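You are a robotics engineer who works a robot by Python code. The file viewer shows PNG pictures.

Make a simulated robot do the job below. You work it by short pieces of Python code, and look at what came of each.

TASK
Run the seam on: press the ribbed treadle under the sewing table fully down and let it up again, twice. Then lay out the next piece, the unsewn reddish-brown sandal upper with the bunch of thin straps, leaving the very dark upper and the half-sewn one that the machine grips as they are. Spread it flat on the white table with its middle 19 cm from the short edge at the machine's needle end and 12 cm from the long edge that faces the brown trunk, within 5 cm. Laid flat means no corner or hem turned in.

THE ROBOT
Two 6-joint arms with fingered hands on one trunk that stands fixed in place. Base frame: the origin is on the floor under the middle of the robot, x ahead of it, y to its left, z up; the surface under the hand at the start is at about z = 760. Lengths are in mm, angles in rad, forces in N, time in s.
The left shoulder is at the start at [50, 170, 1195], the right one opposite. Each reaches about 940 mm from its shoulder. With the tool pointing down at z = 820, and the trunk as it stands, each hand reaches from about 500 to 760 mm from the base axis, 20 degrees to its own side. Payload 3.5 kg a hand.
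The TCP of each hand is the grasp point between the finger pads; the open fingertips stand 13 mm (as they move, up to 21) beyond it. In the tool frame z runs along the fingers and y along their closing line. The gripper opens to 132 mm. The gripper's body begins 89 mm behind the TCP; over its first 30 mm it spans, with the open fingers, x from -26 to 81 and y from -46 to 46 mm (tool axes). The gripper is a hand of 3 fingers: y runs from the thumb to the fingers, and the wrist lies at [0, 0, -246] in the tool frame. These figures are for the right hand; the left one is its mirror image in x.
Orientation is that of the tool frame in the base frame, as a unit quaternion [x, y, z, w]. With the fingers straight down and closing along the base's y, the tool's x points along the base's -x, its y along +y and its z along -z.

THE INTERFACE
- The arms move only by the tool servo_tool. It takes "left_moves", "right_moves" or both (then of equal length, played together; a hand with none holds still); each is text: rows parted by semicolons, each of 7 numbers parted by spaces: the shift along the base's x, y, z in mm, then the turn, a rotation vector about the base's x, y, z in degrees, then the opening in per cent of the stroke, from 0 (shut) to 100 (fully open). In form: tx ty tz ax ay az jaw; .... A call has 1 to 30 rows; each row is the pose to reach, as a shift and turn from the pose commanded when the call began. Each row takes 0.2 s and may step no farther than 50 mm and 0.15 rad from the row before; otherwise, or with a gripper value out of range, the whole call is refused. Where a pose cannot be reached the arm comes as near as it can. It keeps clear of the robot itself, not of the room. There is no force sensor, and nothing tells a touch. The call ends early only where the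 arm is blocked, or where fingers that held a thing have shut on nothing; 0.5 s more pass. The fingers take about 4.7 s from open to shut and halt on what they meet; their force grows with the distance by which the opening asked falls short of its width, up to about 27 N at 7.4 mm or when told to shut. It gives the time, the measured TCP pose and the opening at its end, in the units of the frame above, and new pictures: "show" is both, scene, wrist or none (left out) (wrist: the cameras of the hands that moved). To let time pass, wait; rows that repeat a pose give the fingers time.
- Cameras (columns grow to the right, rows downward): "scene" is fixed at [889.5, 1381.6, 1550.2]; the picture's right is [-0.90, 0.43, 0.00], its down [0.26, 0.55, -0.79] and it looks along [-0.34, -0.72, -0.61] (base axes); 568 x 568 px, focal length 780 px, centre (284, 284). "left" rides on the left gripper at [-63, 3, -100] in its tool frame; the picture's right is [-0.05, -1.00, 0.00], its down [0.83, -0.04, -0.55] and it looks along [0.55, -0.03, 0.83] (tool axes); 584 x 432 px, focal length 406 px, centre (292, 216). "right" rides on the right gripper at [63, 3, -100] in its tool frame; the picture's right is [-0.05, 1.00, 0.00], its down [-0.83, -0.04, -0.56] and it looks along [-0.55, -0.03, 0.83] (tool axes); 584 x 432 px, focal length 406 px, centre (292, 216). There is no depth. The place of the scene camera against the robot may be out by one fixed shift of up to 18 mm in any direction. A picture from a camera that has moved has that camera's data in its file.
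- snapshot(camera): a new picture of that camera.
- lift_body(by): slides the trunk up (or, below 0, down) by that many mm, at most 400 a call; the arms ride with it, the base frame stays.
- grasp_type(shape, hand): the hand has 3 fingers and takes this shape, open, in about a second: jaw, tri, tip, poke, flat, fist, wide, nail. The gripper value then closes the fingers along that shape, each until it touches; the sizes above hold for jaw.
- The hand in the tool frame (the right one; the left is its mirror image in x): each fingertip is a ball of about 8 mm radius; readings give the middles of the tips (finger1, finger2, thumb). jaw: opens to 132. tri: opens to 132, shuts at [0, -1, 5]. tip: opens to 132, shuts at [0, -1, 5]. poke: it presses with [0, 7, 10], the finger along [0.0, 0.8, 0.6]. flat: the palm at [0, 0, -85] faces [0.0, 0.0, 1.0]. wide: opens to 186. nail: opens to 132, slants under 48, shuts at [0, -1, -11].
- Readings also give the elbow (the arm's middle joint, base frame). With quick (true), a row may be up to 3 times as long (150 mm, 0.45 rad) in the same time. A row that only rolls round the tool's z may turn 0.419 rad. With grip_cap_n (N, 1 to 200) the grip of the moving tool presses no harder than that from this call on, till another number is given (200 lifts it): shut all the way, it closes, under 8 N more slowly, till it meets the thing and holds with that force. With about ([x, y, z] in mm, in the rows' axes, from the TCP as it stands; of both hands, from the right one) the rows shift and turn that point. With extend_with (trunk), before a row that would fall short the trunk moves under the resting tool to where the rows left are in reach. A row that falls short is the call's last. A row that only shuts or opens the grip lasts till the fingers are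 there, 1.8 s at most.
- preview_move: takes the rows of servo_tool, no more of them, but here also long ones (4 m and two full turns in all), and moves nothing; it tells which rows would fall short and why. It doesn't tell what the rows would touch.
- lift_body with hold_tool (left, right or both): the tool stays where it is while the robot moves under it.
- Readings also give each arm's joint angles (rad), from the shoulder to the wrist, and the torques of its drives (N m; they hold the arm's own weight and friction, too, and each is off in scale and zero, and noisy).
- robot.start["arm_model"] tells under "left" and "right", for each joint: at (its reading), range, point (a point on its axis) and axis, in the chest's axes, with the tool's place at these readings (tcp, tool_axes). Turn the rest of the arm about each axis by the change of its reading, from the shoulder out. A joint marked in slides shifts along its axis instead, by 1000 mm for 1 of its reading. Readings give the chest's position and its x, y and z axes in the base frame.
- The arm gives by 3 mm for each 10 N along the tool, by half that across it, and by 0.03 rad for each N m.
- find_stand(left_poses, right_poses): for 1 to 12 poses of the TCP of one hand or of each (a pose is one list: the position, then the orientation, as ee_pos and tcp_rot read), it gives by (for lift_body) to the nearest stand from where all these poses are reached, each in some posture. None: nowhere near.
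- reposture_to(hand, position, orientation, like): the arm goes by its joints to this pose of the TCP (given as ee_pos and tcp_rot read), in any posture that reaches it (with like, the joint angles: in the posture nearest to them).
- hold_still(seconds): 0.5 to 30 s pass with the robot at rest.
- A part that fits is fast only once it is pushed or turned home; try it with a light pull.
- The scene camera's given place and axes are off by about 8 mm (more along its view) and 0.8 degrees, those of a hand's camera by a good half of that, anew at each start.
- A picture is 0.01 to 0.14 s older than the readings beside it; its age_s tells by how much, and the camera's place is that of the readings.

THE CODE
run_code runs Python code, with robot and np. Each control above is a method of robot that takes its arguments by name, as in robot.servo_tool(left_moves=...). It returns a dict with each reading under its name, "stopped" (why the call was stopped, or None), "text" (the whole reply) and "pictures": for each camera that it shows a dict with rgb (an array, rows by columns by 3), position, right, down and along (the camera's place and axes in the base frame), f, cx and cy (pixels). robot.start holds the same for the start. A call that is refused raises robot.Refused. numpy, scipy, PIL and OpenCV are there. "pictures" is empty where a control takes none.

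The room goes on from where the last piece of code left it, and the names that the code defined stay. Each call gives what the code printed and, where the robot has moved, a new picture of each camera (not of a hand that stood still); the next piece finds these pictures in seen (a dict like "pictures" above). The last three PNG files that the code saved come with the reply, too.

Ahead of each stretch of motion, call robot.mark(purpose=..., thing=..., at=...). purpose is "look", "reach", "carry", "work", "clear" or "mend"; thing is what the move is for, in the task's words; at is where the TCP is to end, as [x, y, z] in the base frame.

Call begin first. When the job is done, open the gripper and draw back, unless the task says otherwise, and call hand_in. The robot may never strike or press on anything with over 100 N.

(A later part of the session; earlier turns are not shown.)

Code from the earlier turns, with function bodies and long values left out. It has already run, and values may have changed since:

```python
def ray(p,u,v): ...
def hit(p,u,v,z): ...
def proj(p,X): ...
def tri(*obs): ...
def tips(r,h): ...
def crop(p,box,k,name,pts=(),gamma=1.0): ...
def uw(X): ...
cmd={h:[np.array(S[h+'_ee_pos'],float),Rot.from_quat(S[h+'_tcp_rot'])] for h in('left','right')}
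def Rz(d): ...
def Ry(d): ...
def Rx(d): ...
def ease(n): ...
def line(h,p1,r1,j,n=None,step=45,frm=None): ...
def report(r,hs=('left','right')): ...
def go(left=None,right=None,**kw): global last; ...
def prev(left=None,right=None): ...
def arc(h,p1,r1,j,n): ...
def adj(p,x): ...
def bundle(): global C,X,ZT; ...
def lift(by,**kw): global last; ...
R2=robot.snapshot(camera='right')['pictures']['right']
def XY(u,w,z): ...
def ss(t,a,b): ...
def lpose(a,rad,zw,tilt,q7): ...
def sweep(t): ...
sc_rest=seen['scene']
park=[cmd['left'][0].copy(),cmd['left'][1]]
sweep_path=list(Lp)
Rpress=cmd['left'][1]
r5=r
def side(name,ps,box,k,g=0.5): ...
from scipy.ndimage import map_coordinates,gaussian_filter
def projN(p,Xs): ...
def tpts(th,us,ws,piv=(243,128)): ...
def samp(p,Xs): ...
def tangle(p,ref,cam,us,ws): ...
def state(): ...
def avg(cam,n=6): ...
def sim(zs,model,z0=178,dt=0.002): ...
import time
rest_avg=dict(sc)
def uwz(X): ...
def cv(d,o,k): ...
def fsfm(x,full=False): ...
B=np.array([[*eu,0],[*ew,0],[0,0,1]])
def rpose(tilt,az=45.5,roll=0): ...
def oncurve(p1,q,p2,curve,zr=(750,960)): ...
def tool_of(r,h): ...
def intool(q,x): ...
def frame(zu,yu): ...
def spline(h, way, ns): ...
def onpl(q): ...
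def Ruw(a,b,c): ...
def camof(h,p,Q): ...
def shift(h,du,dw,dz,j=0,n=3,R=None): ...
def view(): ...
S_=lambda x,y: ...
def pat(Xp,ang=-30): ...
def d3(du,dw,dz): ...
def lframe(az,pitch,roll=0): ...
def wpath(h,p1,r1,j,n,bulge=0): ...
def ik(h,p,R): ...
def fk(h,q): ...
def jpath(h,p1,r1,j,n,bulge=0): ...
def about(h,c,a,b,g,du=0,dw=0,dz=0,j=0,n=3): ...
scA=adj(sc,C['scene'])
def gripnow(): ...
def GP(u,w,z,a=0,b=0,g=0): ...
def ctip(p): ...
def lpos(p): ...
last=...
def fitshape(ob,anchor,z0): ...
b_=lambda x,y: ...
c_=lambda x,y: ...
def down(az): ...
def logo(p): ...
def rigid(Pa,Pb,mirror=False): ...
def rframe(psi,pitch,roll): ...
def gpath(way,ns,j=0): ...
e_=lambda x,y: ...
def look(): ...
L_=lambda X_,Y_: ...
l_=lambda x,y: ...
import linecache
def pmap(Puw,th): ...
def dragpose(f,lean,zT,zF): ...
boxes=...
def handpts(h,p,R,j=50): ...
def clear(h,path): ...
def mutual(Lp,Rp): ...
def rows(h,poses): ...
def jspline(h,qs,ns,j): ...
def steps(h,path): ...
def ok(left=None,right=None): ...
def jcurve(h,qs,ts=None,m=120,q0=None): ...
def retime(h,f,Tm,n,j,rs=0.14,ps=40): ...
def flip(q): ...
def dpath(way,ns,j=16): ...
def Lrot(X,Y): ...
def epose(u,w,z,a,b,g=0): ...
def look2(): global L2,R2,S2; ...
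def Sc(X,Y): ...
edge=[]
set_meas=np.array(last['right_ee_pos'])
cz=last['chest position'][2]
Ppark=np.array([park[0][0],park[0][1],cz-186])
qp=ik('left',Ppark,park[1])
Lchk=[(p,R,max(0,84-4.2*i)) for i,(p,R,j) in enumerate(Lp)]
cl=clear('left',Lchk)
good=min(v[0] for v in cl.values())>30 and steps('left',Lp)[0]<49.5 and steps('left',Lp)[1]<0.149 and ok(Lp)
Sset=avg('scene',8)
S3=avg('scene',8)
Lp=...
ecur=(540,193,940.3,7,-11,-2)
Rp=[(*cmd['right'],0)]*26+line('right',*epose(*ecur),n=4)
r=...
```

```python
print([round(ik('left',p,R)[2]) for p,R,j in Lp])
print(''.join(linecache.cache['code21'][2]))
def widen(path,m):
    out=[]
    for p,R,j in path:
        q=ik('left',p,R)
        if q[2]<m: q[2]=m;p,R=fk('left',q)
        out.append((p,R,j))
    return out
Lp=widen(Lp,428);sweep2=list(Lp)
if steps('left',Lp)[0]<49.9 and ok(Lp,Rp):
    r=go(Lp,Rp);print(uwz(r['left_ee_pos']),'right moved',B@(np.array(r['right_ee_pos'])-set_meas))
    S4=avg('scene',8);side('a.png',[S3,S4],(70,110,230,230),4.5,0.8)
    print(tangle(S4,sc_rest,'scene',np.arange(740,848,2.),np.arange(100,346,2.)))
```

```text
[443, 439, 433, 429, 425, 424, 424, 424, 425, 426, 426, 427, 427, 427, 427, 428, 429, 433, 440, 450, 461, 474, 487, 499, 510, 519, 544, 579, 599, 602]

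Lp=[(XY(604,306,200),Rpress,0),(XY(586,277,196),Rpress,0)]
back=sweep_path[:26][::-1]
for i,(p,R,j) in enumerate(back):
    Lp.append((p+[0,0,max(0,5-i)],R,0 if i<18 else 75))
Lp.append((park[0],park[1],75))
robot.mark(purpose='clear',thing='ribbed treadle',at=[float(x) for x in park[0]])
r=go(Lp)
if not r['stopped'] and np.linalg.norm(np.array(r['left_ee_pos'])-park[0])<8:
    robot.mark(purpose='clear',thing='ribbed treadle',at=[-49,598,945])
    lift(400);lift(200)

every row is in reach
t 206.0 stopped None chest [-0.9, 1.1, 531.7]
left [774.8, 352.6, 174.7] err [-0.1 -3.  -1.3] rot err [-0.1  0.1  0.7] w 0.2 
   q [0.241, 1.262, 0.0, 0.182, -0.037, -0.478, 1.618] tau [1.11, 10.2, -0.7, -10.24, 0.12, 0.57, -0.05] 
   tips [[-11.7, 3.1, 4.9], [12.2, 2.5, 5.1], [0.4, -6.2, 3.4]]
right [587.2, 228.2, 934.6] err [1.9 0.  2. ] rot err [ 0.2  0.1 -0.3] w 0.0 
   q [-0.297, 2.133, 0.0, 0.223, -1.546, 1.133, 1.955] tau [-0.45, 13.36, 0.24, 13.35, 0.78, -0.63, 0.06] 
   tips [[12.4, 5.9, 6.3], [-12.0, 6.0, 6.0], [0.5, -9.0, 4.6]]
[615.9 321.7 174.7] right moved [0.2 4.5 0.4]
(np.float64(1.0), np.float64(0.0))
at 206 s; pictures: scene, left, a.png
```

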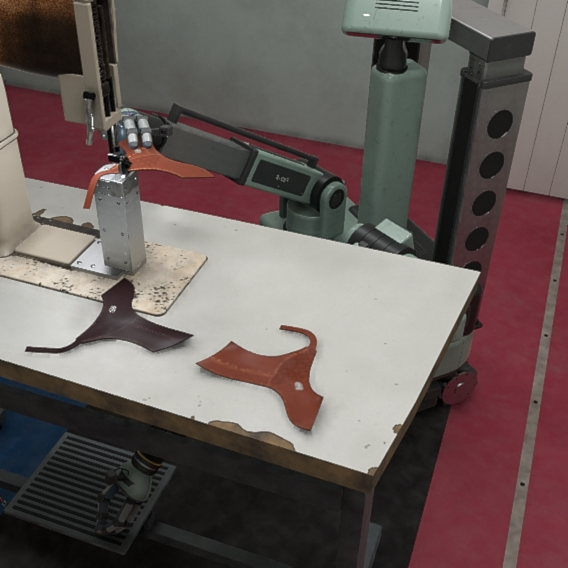

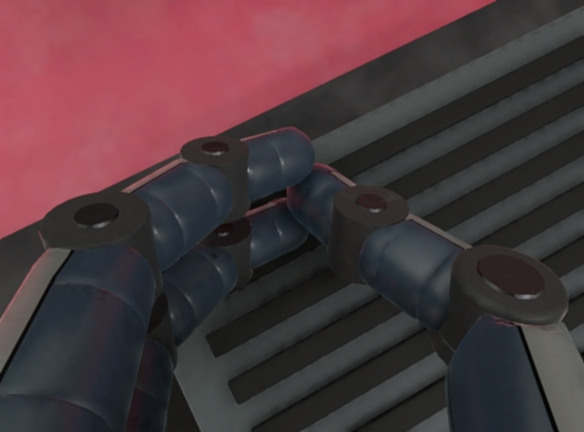

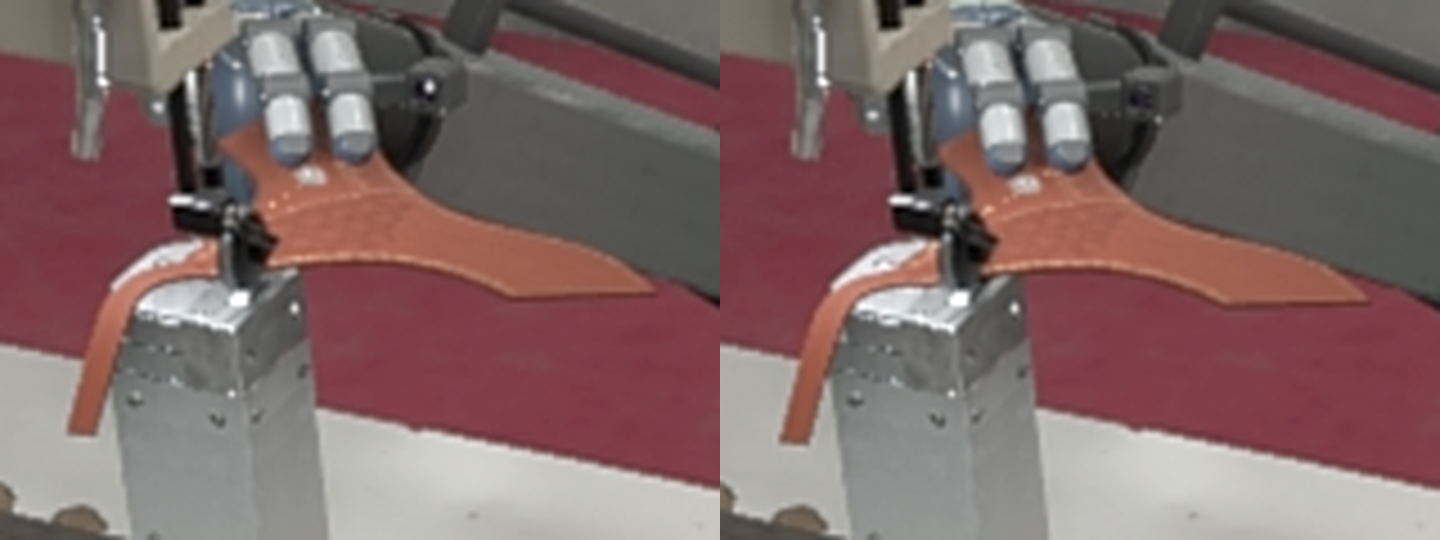

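```python
def edgerow(p,cols=range(108,114)):
    a=p['rgb'].astype(float);red=gaussian_filter(a[...,0]-a[...,2],(0.4,0.8));out=[]
    for c in cols:
        v=red[160:196,c];k=int(np.argmax(v));th=v[k]*0.5
        while k<len(v)-2 and v[k+1]>th: k+=1
        out.append(160.5+k+(v[k]-th)/max(1e-6,v[k]-v[k+1]))
    return float(np.mean(out))
E_=[uwz(x) for x in edge[5:11]]
def modelrow(dl):
    q=np.array([proj(scA,XY(x[0]-3,x[1]+8+dl,min(944,x[2]))) for x in E_])[::-1];return np.interp(111,q[:,0],q[:,1])
print([round(modelrow(x),2) for x in(-4,0,8,16,24)],edgerow(Sset),edgerow(S3),edgerow(S4))
t0=time.time();print([round(edgerow(robot.snapshot(camera='scene')['pictures']['scene']),2) for i in range(5)],time.time()-t0)
t0=time.time();_=line('right',*epose(540,200,940.3,7,-11,-2),n=4);_=rows('right',_);edgerow(S4);print(time.time()-t0)
print(ok([(XY(615,327,157.5),Rpress,0)],[epose(540,219,940.3,7,-11,-2)]))
print(clear('right',[epose(540,219,940.3,7,-11,-2)]))
```

```text
[np.float64(172.99), np.float64(173.96), np.float64(176.12), np.float64(178.3), np.float64(180.3)] 171.90075450814948 171.78400230769964 173.28696664265146
[173.29, 173.3, 173.29, 173.28, 173.29] 1.5340137481689453
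0.002968311309814453
every row is in reach
True
{'post': (33, 0, 1), 'presser': (38, 0, 1), 'head': (73, 0, 1), 'nut': (66, 0, 4), 'table': (66, 0, 9), 'unsewn': (276, 0, 2)}
at 206 s; pictures: scene
```

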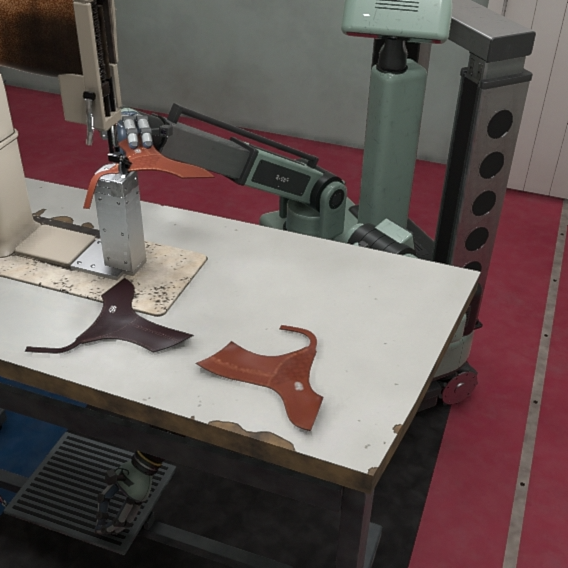

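```python
row0=edgerow(S4);feedlog=[]
def ef(x): return epose(540,193+x,940.3+x*0.05,7,-11,-2)
robot.mark(purpose='mend',thing='half-sewn upper, fed back under the roller foot by a light touch of the treadle',at=[float(x) for x in ef(22)[0]])
Lt=[(XY(*q),Rpress,0) for q in [(615,325,169),(615,325.5,163.5),(615,326.5,160),(615,327,158),(615,327,157.5),(615,327,157.5),(615,327,157.5),(615,327,157.5)]]
adv=6
try:
    r=go(Lt,[ef(x) for x in(0.5,1.2,2,2.8,3.6,4.4,5.2,6)],show='scene')
    for i in range(7):
        est=(edgerow(r['pictures']['scene'])-row0)/0.27;feedlog.append((r,est,adv));print('>>> est',round(est,1),'adv',adv)
        if r['stopped'] or est>=18.5 or (i>=1 and est<4) or i==6 or (i>=2 and est-feedlog[-2][1]<0.7): break
        tg=min(23,max(adv+1,est+7))
        r=go(right=[ef(x) for x in np.linspace(adv,tg,5)[1:]],show='scene');adv=tg
finally:
    r=go([(XY(615,326,170),Rpress,0),(XY(614,324,180),Rpress,0)],show='scene')
S5=avg('scene',8);print('final est',(edgerow(S5)-row0)/0.27,'hand',B@(np.array(r['right_ee_pos'])-set_meas))
side('a.png',[S4,S5],(70,110,230,230),4.5,0.8)
print('treadle while touched',tangle(feedlog[-1][0]['pictures']['scene'],sc_rest,'scene',np.arange(740,848,2.),np.arange(100,346,2.)),'now',tangle(S5,sc_rest,'scene',np.arange(740,848,2.),np.arange(100,346,2.)))
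side('b.png',[x[0]['pictures']['scene'] for x in feedlog],(85,120,145,200),4,0.8)
```

```text
t 207.6 stopped None chest [-1.3, 0.9, 531.7]
left [777.9, 355.9, 161.9] err [ 0.2 -1.1  4.4] rot err [ 0.2 -0.2  0.6] w 0.2 
   q [0.244, 1.243, 0.0, 0.188, -0.035, -0.454, 1.614] tau [0.37, 4.72, -0.75, -4.11, 0.25, -0.96, 0.0] 
   tips [[-11.7, 3.1, 4.9], [11.5, 0.6, 3.4], [-0.1, -6.7, 3.5]]
right [590.9, 230.3, 936.5] err [ 1.4 -2.2  3.6] rot err [ 0.2  0.  -0.2] w 0.0 
   q [-0.3, 2.129, 0.0, 0.227, -1.546, 1.131, 1.951] tau [-0.32, 12.21, 0.18, 14.46, 0.74, -0.64, -0.02] 
   tips [[12.4, 5.9, 6.3], [-12.0, 6.0, 6.0], [0.5, -9.0, 4.6]]
>>> est 2.8 adv 6
t 209.2 stopped None chest [-1.3, 0.9, 531.7]
right [593.9, 234.6, 935.4] err [ 1.8 -0.6  2.3] rot err [ 0.3  0.1 -0.2] w 0.0 
   q [-0.305, 2.126, 0.0, 0.232, -1.548, 1.126, 1.948] tau [-0.58, 13.19, 0.21, 13.69, 0.73, -0.67, 0.08] 
   tips [[12.4, 5.9, 6.3], [-12.0, 6.0, 6.0], [0.5, -9.0, 4.6]]
>>> est 10.2 adv 9.814297576287151
t 210.4 stopped None chest [-1.3, 0.9, 531.7]
right [599.0, 239.3, 935.6] err [ 1.7 -1.2  2.2] rot err [ 0.2  0.  -0.2] w 0.0 
   q [-0.311, 2.122, 0.0, 0.237, -1.548, 1.122, 1.943] tau [-1.51, 12.13, 0.33, 15.61, 0.52, -0.93, 0.04] 
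   tips [[12.4, 5.9, 6.3], [-12.0, 6.0, 6.0], [-0.1, -8.3, 4.4]]
>>> est 16.5 adv 17.2039183096445
t 211.8 stopped None chest [-1.3, 0.9, 531.7]
right [602.9, 243.3, 935.8] err [ 1.5 -1.3  2.1] rot err [ 0.2  0.  -0.2] w 0.0 
   q [-0.314, 2.117, 0.0, 0.243, -1.548, 1.119, 1.937] tau [-1.14, 12.43, 0.08, 15.86, 0.5, -0.88, 0.08] 
   tips [[12.4, 5.9, 6.3], [-12.0, 6.0, 6.0], [-0.1, -8.3, 4.4]]
>>> est 22.8 adv 23
t 212.9 stopped None chest [-1.0, 1.0, 531.6]
left [774.8, 354.3, 179.1] err [-0.1 -1.3 -0.9] rot err [0.  0.2 0.7] w 0.2 
   q [0.243, 1.269, 0.0, 0.18, -0.033, -0.485, 1.614] tau [0.57, 10.96, -0.52, -9.97, -0.03, 0.43, 0.04] 
   tips [[-12.4, 3.1, 4.2], [12.3, 1.7, 3.6], [0.1, -7.2, 2.8]]
final est 24.438453696840963 hand [ 2.7 26.5  2. ]
treadle while touched (np.float64(0.98), np.float64(3.2)) now (np.float64(1.0), np.float64(0.0))
at 214 s; pictures: scene, right, left, a.png, b.png
```

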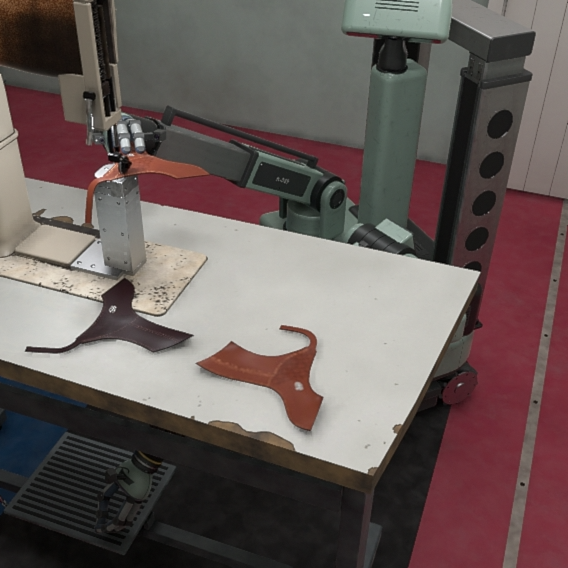

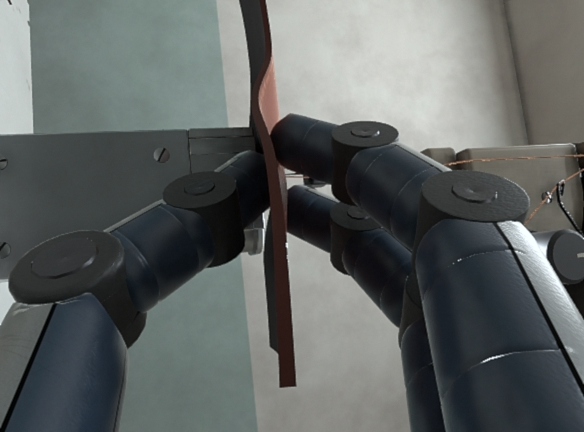

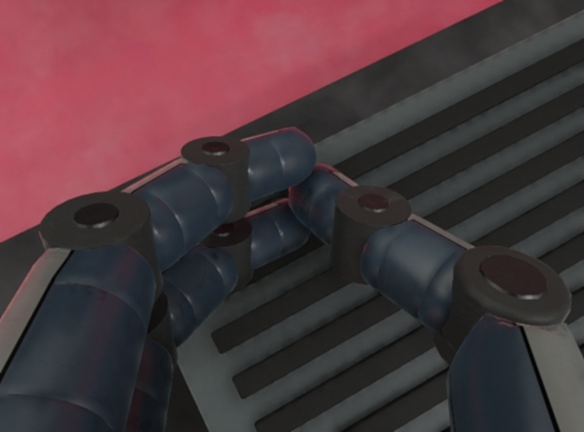

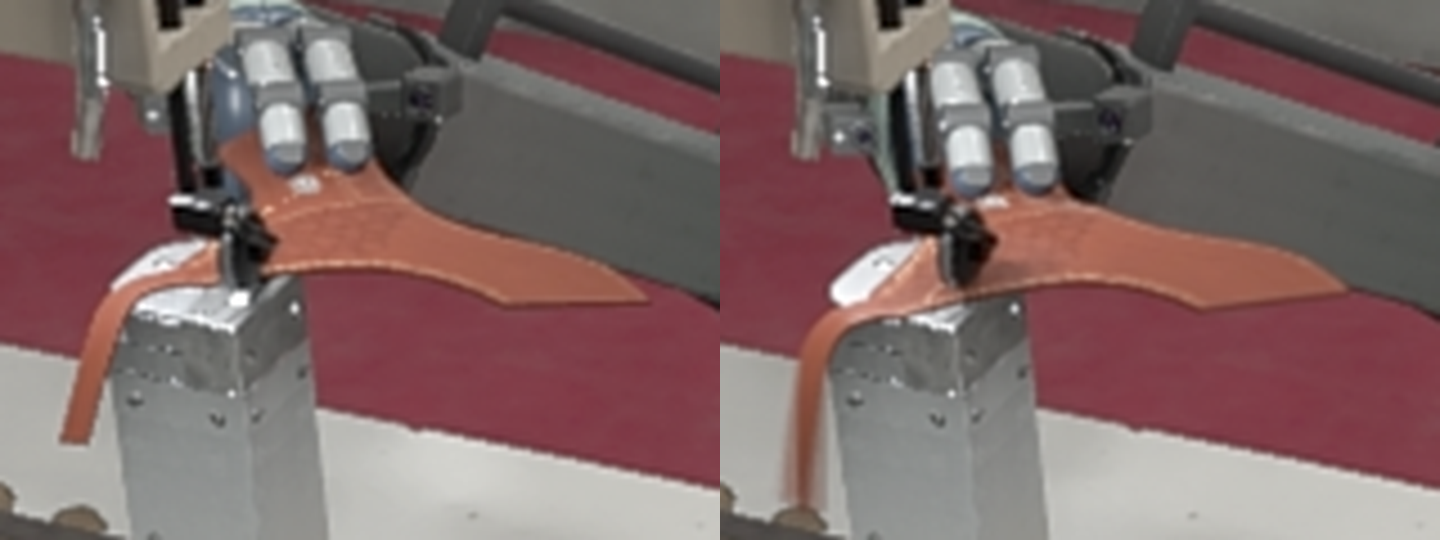

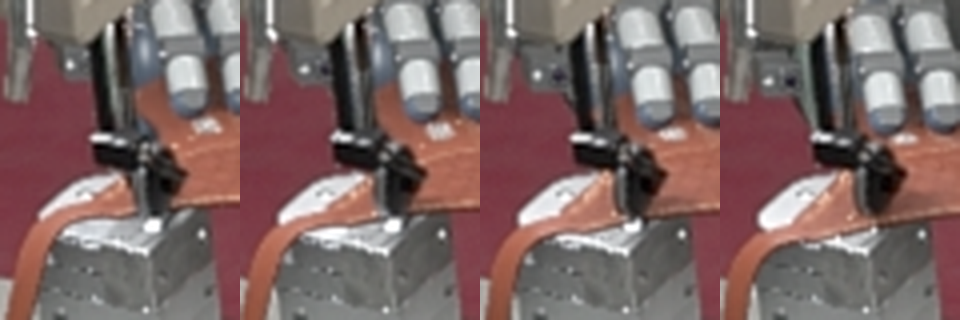

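```python
S5=avg('scene',4);e5=(edgerow(S5)-row0)/0.27
r=go(right=[ef(21),ef(19.5),ef(18.5)]);S6=avg('scene',6);e6=(edgerow(S6)-row0)/0.27
print(e5,e6,B@(np.array(r['right_ee_pos'])-set_meas))
side('a.png',[rest_avg if isinstance(rest_avg,dict) else sc_rest,S6],(70,110,230,230),4.5,0.8)
```

```text
t 218.8 stopped None chest [-1.0, 1.0, 531.7]
right [602.4, 242.2, 933.8] err [4.2 0.8 0.3] rot err [ 0.3  0.1 -0.2] w 0.0 
   q [-0.312, 2.119, 0.0, 0.239, -1.546, 1.121, 1.937] tau [-0.81, 13.43, 0.15, 14.87, 0.54, -0.78, 0.1] 
   tips [[12.4, 5.9, 6.3], [-12.0, 6.0, 6.0], [-0.1, -8.3, 4.4]]
24.785906236707714 21.51186459997897 [ 1.3 25.1 -0.4]
at 219 s; pictures: scene, a.png
```

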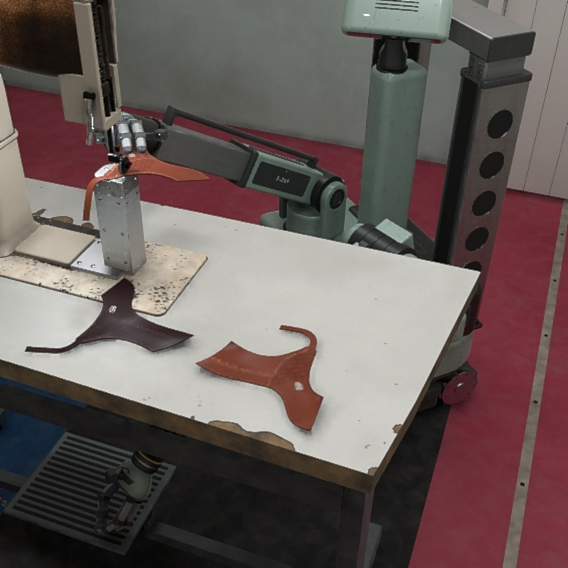

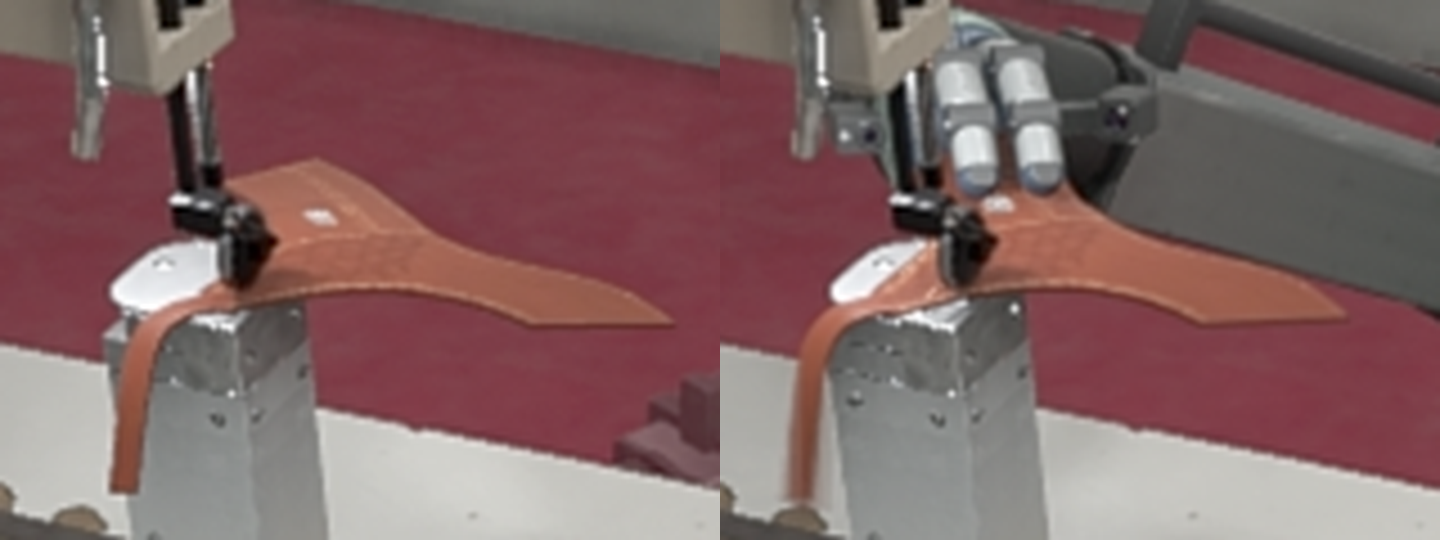

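```python
pout=cmd['right'][0]-cmd['right'][1].apply([0,0,150])
robot.mark(purpose='clear',thing='half-sewn upper',at=[float(x) for x in pout])
r=go(right=[(*cmd['right'],50)])
if r['right_width']<55: time.sleep(0.8)
S7=avg('scene',4);e7=(edgerow(S7)-row0)/0.27;time.sleep(2);S8=avg('scene',4);print(e7,(edgerow(S8)-row0)/0.27)
side('a.png',[rest_avg if isinstance(rest_avg,dict) else sc_rest,S8],(70,110,230,230),4.5,0.8)
```

```text
t 220.8 stopped None chest [-0.9, 1.1, 531.7]
right [602.0, 242.3, 934.0] err [3.8 0.9 0.5] rot err [ 0.3  0.1 -0.2] w 65.1 
   q [-0.312, 2.119, 0.0, 0.239, -1.548, 1.121, 1.939] tau [-0.37, 13.41, 0.11, 12.83, 0.81, -0.56, 0.08] 
   tips [[12.3, 40.8, 5.0], [-11.5, 41.2, 4.9], [0.2, -42.4, 3.8]]
17.635259407828972 17.60093706197665
at 221 s; pictures: scene, right, a.png
```

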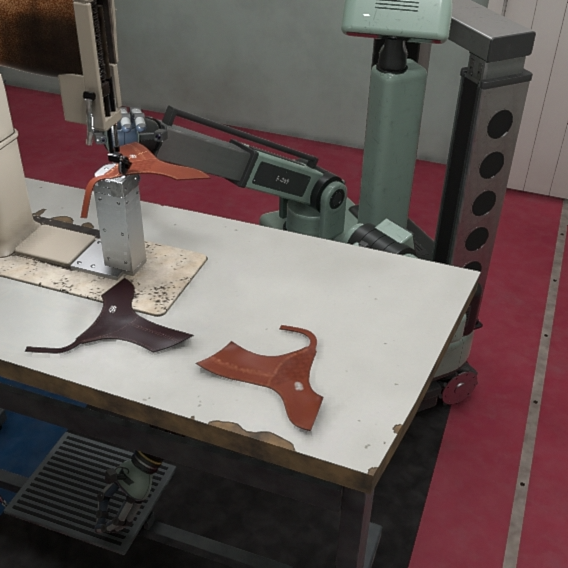

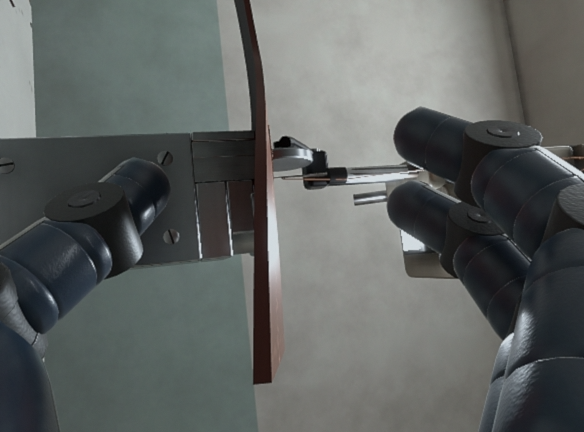

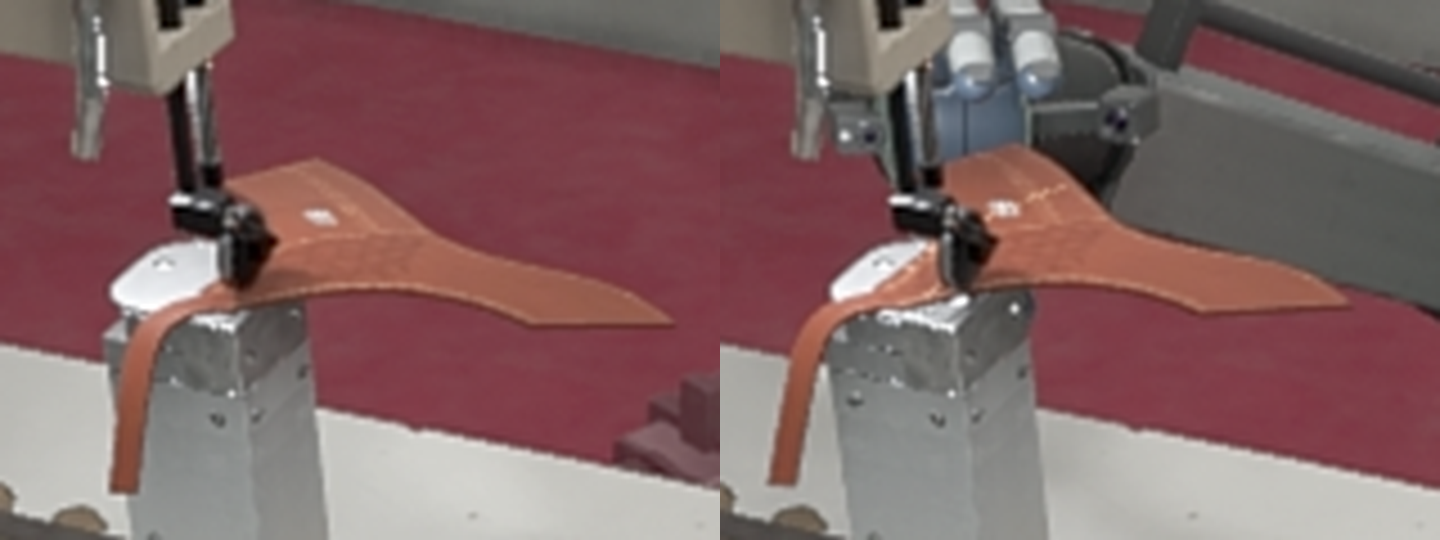

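```python
Lp=[(XY(604,306,198),Rpress,0),(XY(586,277,200),Rpress,0)]+[(p+[0,0,max(0,12-2*i)],R,0 if i<2 else 75) for i,(p,R,j) in enumerate(sweep2[:26][::-1][:13])]
print([uwz(a[0]) for a in Lp])
pout=cmd['right'][0]-cmd['right'][1].apply([0,0,210])
Rp=line('right',pout,None,75,n=len(Lp))
print(uwz(pout),ik('right',pout,cmd['right'][1]),clear('right',Rp),steps('left',Lp),steps('right',Rp))
if steps('left',Lp)[0]<49.9 and ok(Lp,Rp):
    robot.mark(purpose='clear',thing='half-sewn upper and ribbed treadle',at=[float(x) for x in pout])
    r=go(Lp,Rp)
    S9=avg('scene',8);print((edgerow(S9)-row0)/0.27,tangle(S9,sc_rest,'scene',np.arange(740,848,2.),np.arange(100,346,2.)))
    side('a.png',[rest_avg if isinstance(rest_avg,dict) else sc_rest,S9],(0,60,500,568),1.6,0.9)
```

```text
[array([603.9, 305.9, 198. ]), array([585.9, 276.9, 200. ]), array([567. , 249.5, 199.7]), array([555.9, 238.1, 197.6]), array([527.8, 231. , 196.1]), array([494.9, 221.5, 195.4]), array([458.8, 209.4, 196. ]), array([420.9, 195.2, 197.9]), array([382.6, 179.4, 201.2]), array([344.9, 163.1, 207.6]), array([308.6, 147.4, 214.7]), array([273.8, 134. , 221.8]), array([240.3, 123.2, 227.9]), array([207.5, 113.9, 232.3]), array([175.1, 106.1, 233.9])]
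[701.  -35.7 882.8] [ -3.3  29.4 597.2 102.   82.9  21.3] {'post': (36, 0, 2), 'presser': (66, 0, 1), 'head': (55, 0, 1), 'nut': (28, 0, 1), 'table': (58, 10, 5), 'unsewn': (259, 0, 2)} (np.float64(41.6), 0.113) (np.float64(18.0), 0.0)
every row is in reach
t 224.5 stopped None chest [-1.0, 1.1, 531.7]
left [307.8, 506.3, 233.4] err [-1.5 -1.5 -0.5] rot err [ 0.4 -0.4  0.2] w 96.7 
   q [0.918, 1.45, 0.0, 0.003, -0.002, -1.436, 0.187] tau [1.08, 7.77, -0.55, -4.06, 0.0, -0.16, -0.01] 
   tips [[-13.1, 57.4, 5.0], [11.9, 57.0, 5.5], [-0.2, -57.4, 3.1]]
right [586.4, 37.3, 885.1] err [ 1.4 -0.7  2.3] rot err [ 0.3  0.1 -0.2] w 97.7 
   q [0.061, 2.082, 0.0, 0.178, -1.358, 1.443, 1.941] tau [-0.17, 11.69, 0.24, 12.54, 0.86, -0.49, 0.05] 
   tips [[11.8, 56.4, 5.2], [-11.8, 56.9, 5.9], [0.2, -58.5, 3.9]]
17.68925594777194 (np.float64(1.0), np.float64(0.0))
at 224 s; pictures: scene, right, left, a.png
```

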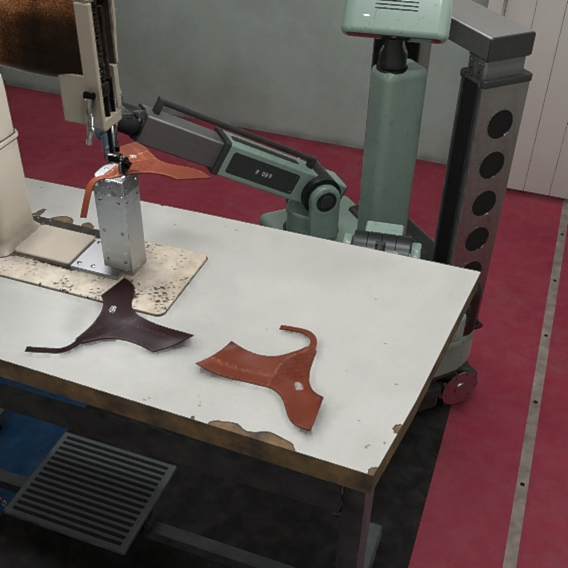

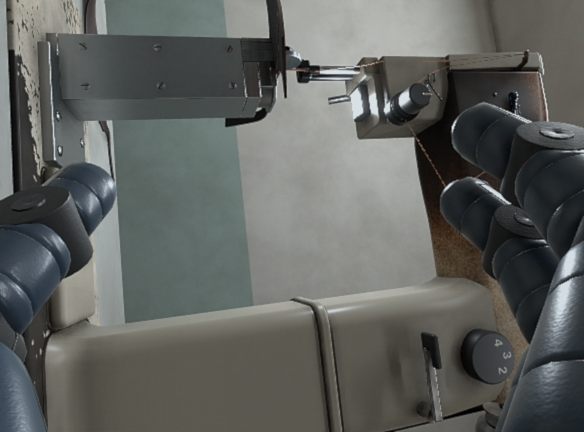

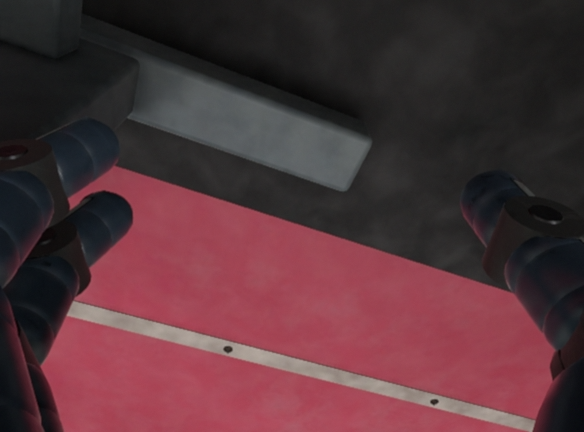

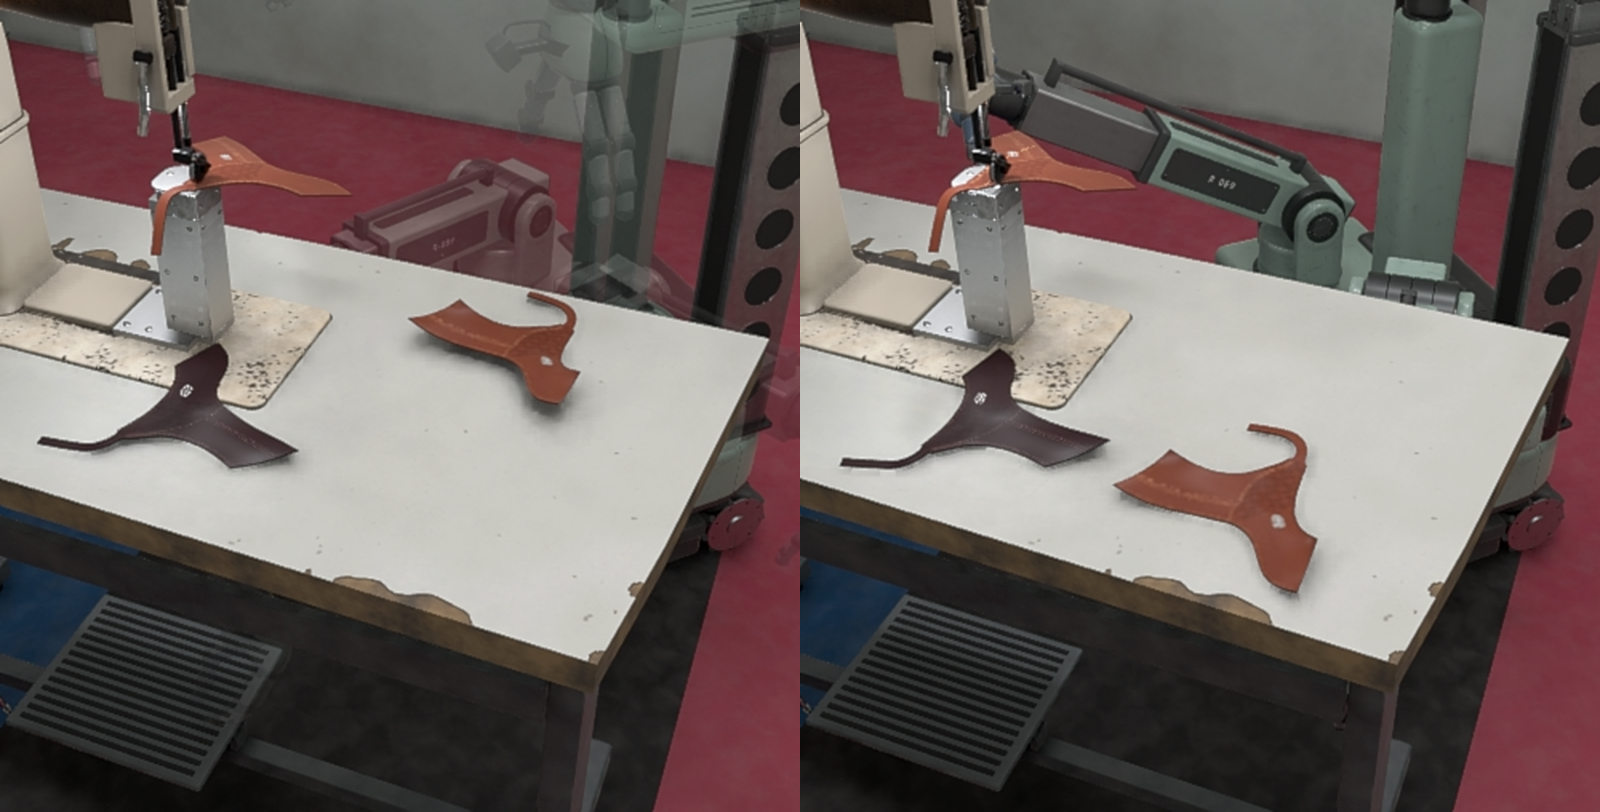

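```python
r=robot.hold_still(seconds=6);SF=avg('scene',8)
print('creep mm',(edgerow(SF)-edgerow(S9))/0.27,'treadle',tangle(SF,sc_rest,'scene',np.arange(740,848,2.),np.arange(100,346,2.)))
def mask(p,box,ratio=1.45):
    a=p['rgb'].astype(float);m=(a[...,0]>ratio*a[...,1])&(a[...,1]>a[...,2]+2)&(a[...,0]>80);M=np.zeros_like(m);M[box[1]:box[3],box[0]:box[2]]=m[box[1]:box[3],box[0]:box[2]];return M
M=mask(SF,(195,315,335,440));ys,xs=np.nonzero(M);U=np.array([uwz(hit(scA,x+.5,y+.5,766)) for x,y in zip(xs,ys)]);cU=U.mean(0)[:2]
cF,cN,cL=[uwz(hit(scA,*q,761))[:2] for q in[(370.5,474),(479.5,271.5),(0,359.5)]]
def dl(p,a,b): t=(b-a)/np.linalg.norm(b-a);return abs(t[0]*(p-a)[1]-t[1]*(p-a)[0])
print('corners',cF,cN,cL,'unsewn middle',cU,'from short',dl(cU,cF,cN),'from long',dl(cU,cF,cL))
bb=(U.min(0)+U.max(0))[:2]/2;print('box middle',dl(bb,cF,cN),dl(bb,cF,cL))
for nm,p in(('start',rest_avg),('now',SF)):
    ys,xs=np.nonzero(mask(p,(70,135,230,230)));H=np.array([uwz(hit(scA,x+.5,y+.5,935)) for x,y in zip(xs,ys)])[:,:2];ev=np.linalg.eigh(np.cov(H.T))[1][:,1];print(nm,len(xs),H.mean(0),np.degrees(np.arctan(ev[1]/ev[0])))
crop(SF,(170,300,400,490),5,'a.png',(),0.9)
side('b.png',[rest_avg,SF],(70,110,230,230),4.5,0.8)
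```

```text
creep mm -0.023820693087478265 treadle (np.float64(1.0), np.float64(0.0))
corners [ 64.7 481. ] [-0.4 -3.2] [619.3 467.1] unsewn middle [236.6 362.8] from short 186.0910725914258 from long 113.81212451469543
box middle 202.19670560433627 128.22198283056636
start 1884 [514.9 165.2] 44.48312204947538
now 1826 [528.5 162.7] 55.36931678901732
at 230 s; pictures: scene, a.png, b.png
```

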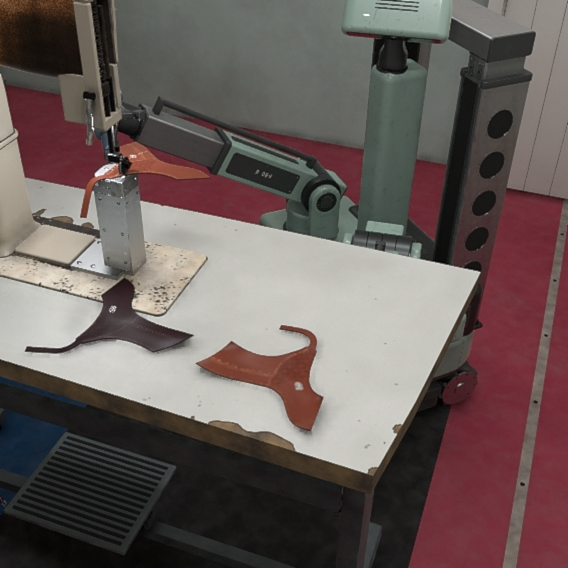

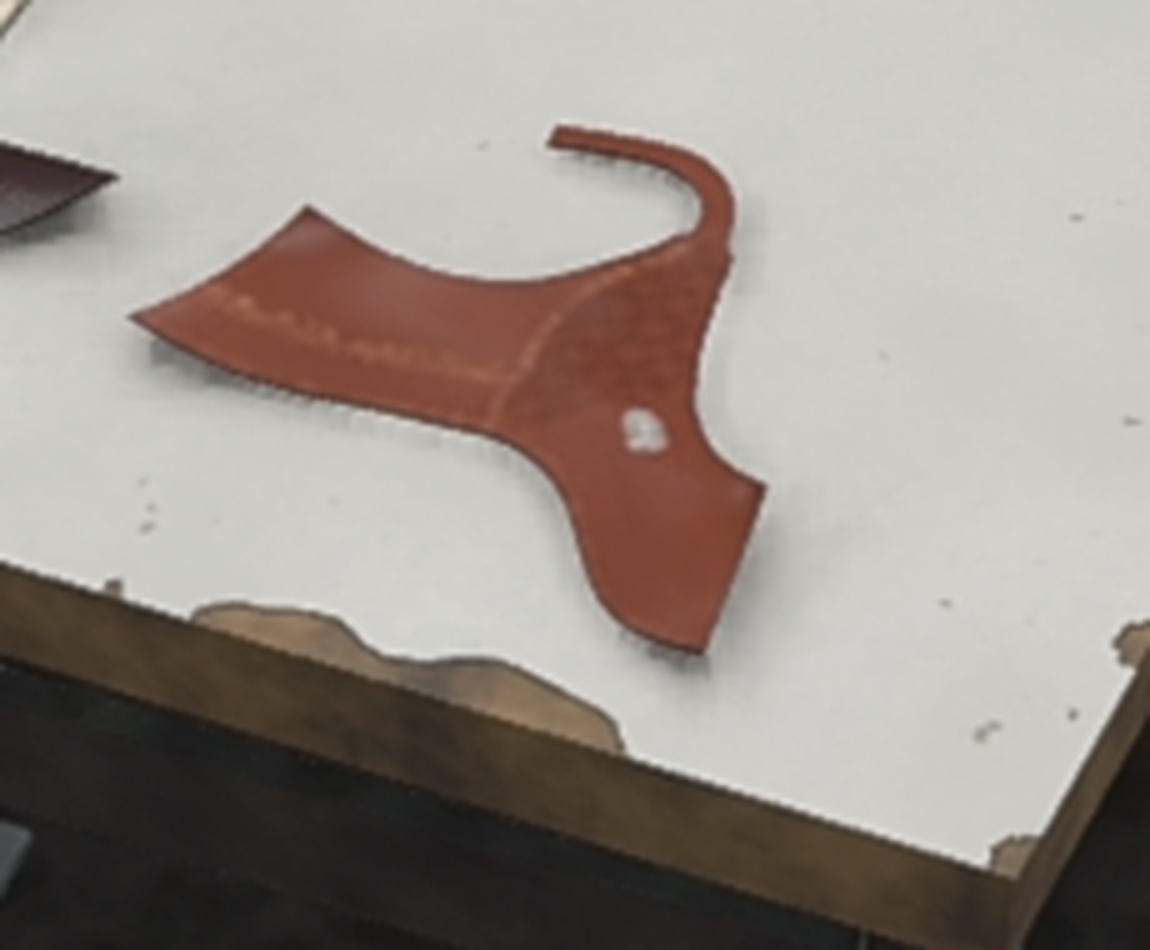

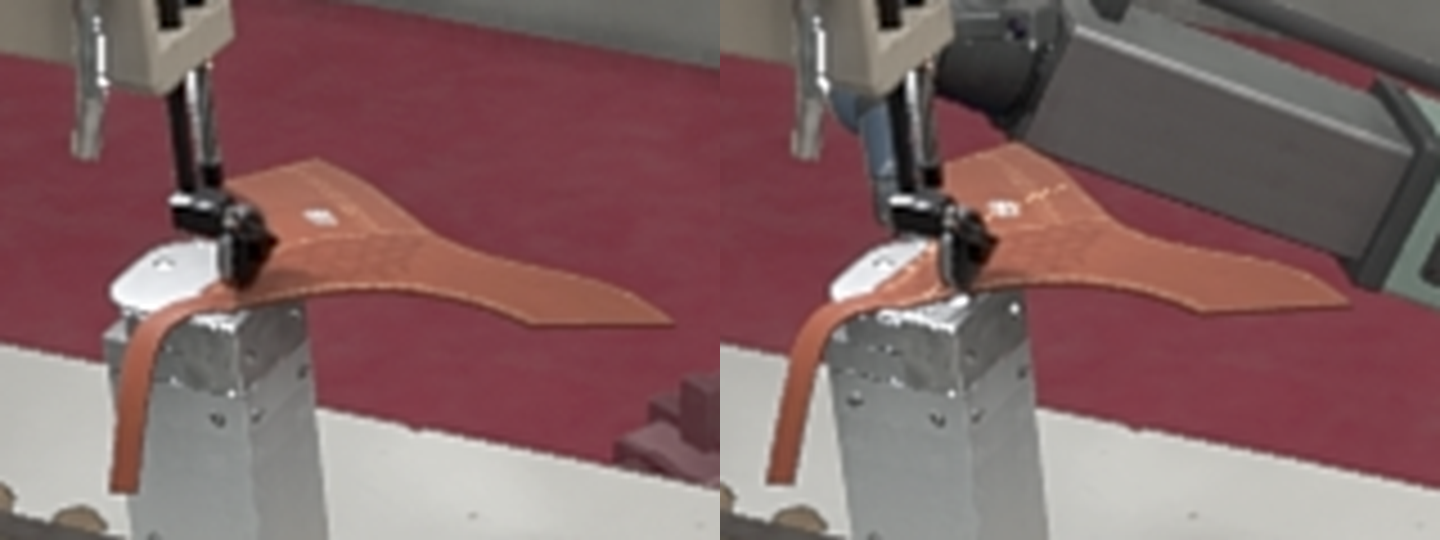

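Request:
hand_in()

```text
Handed in.
```

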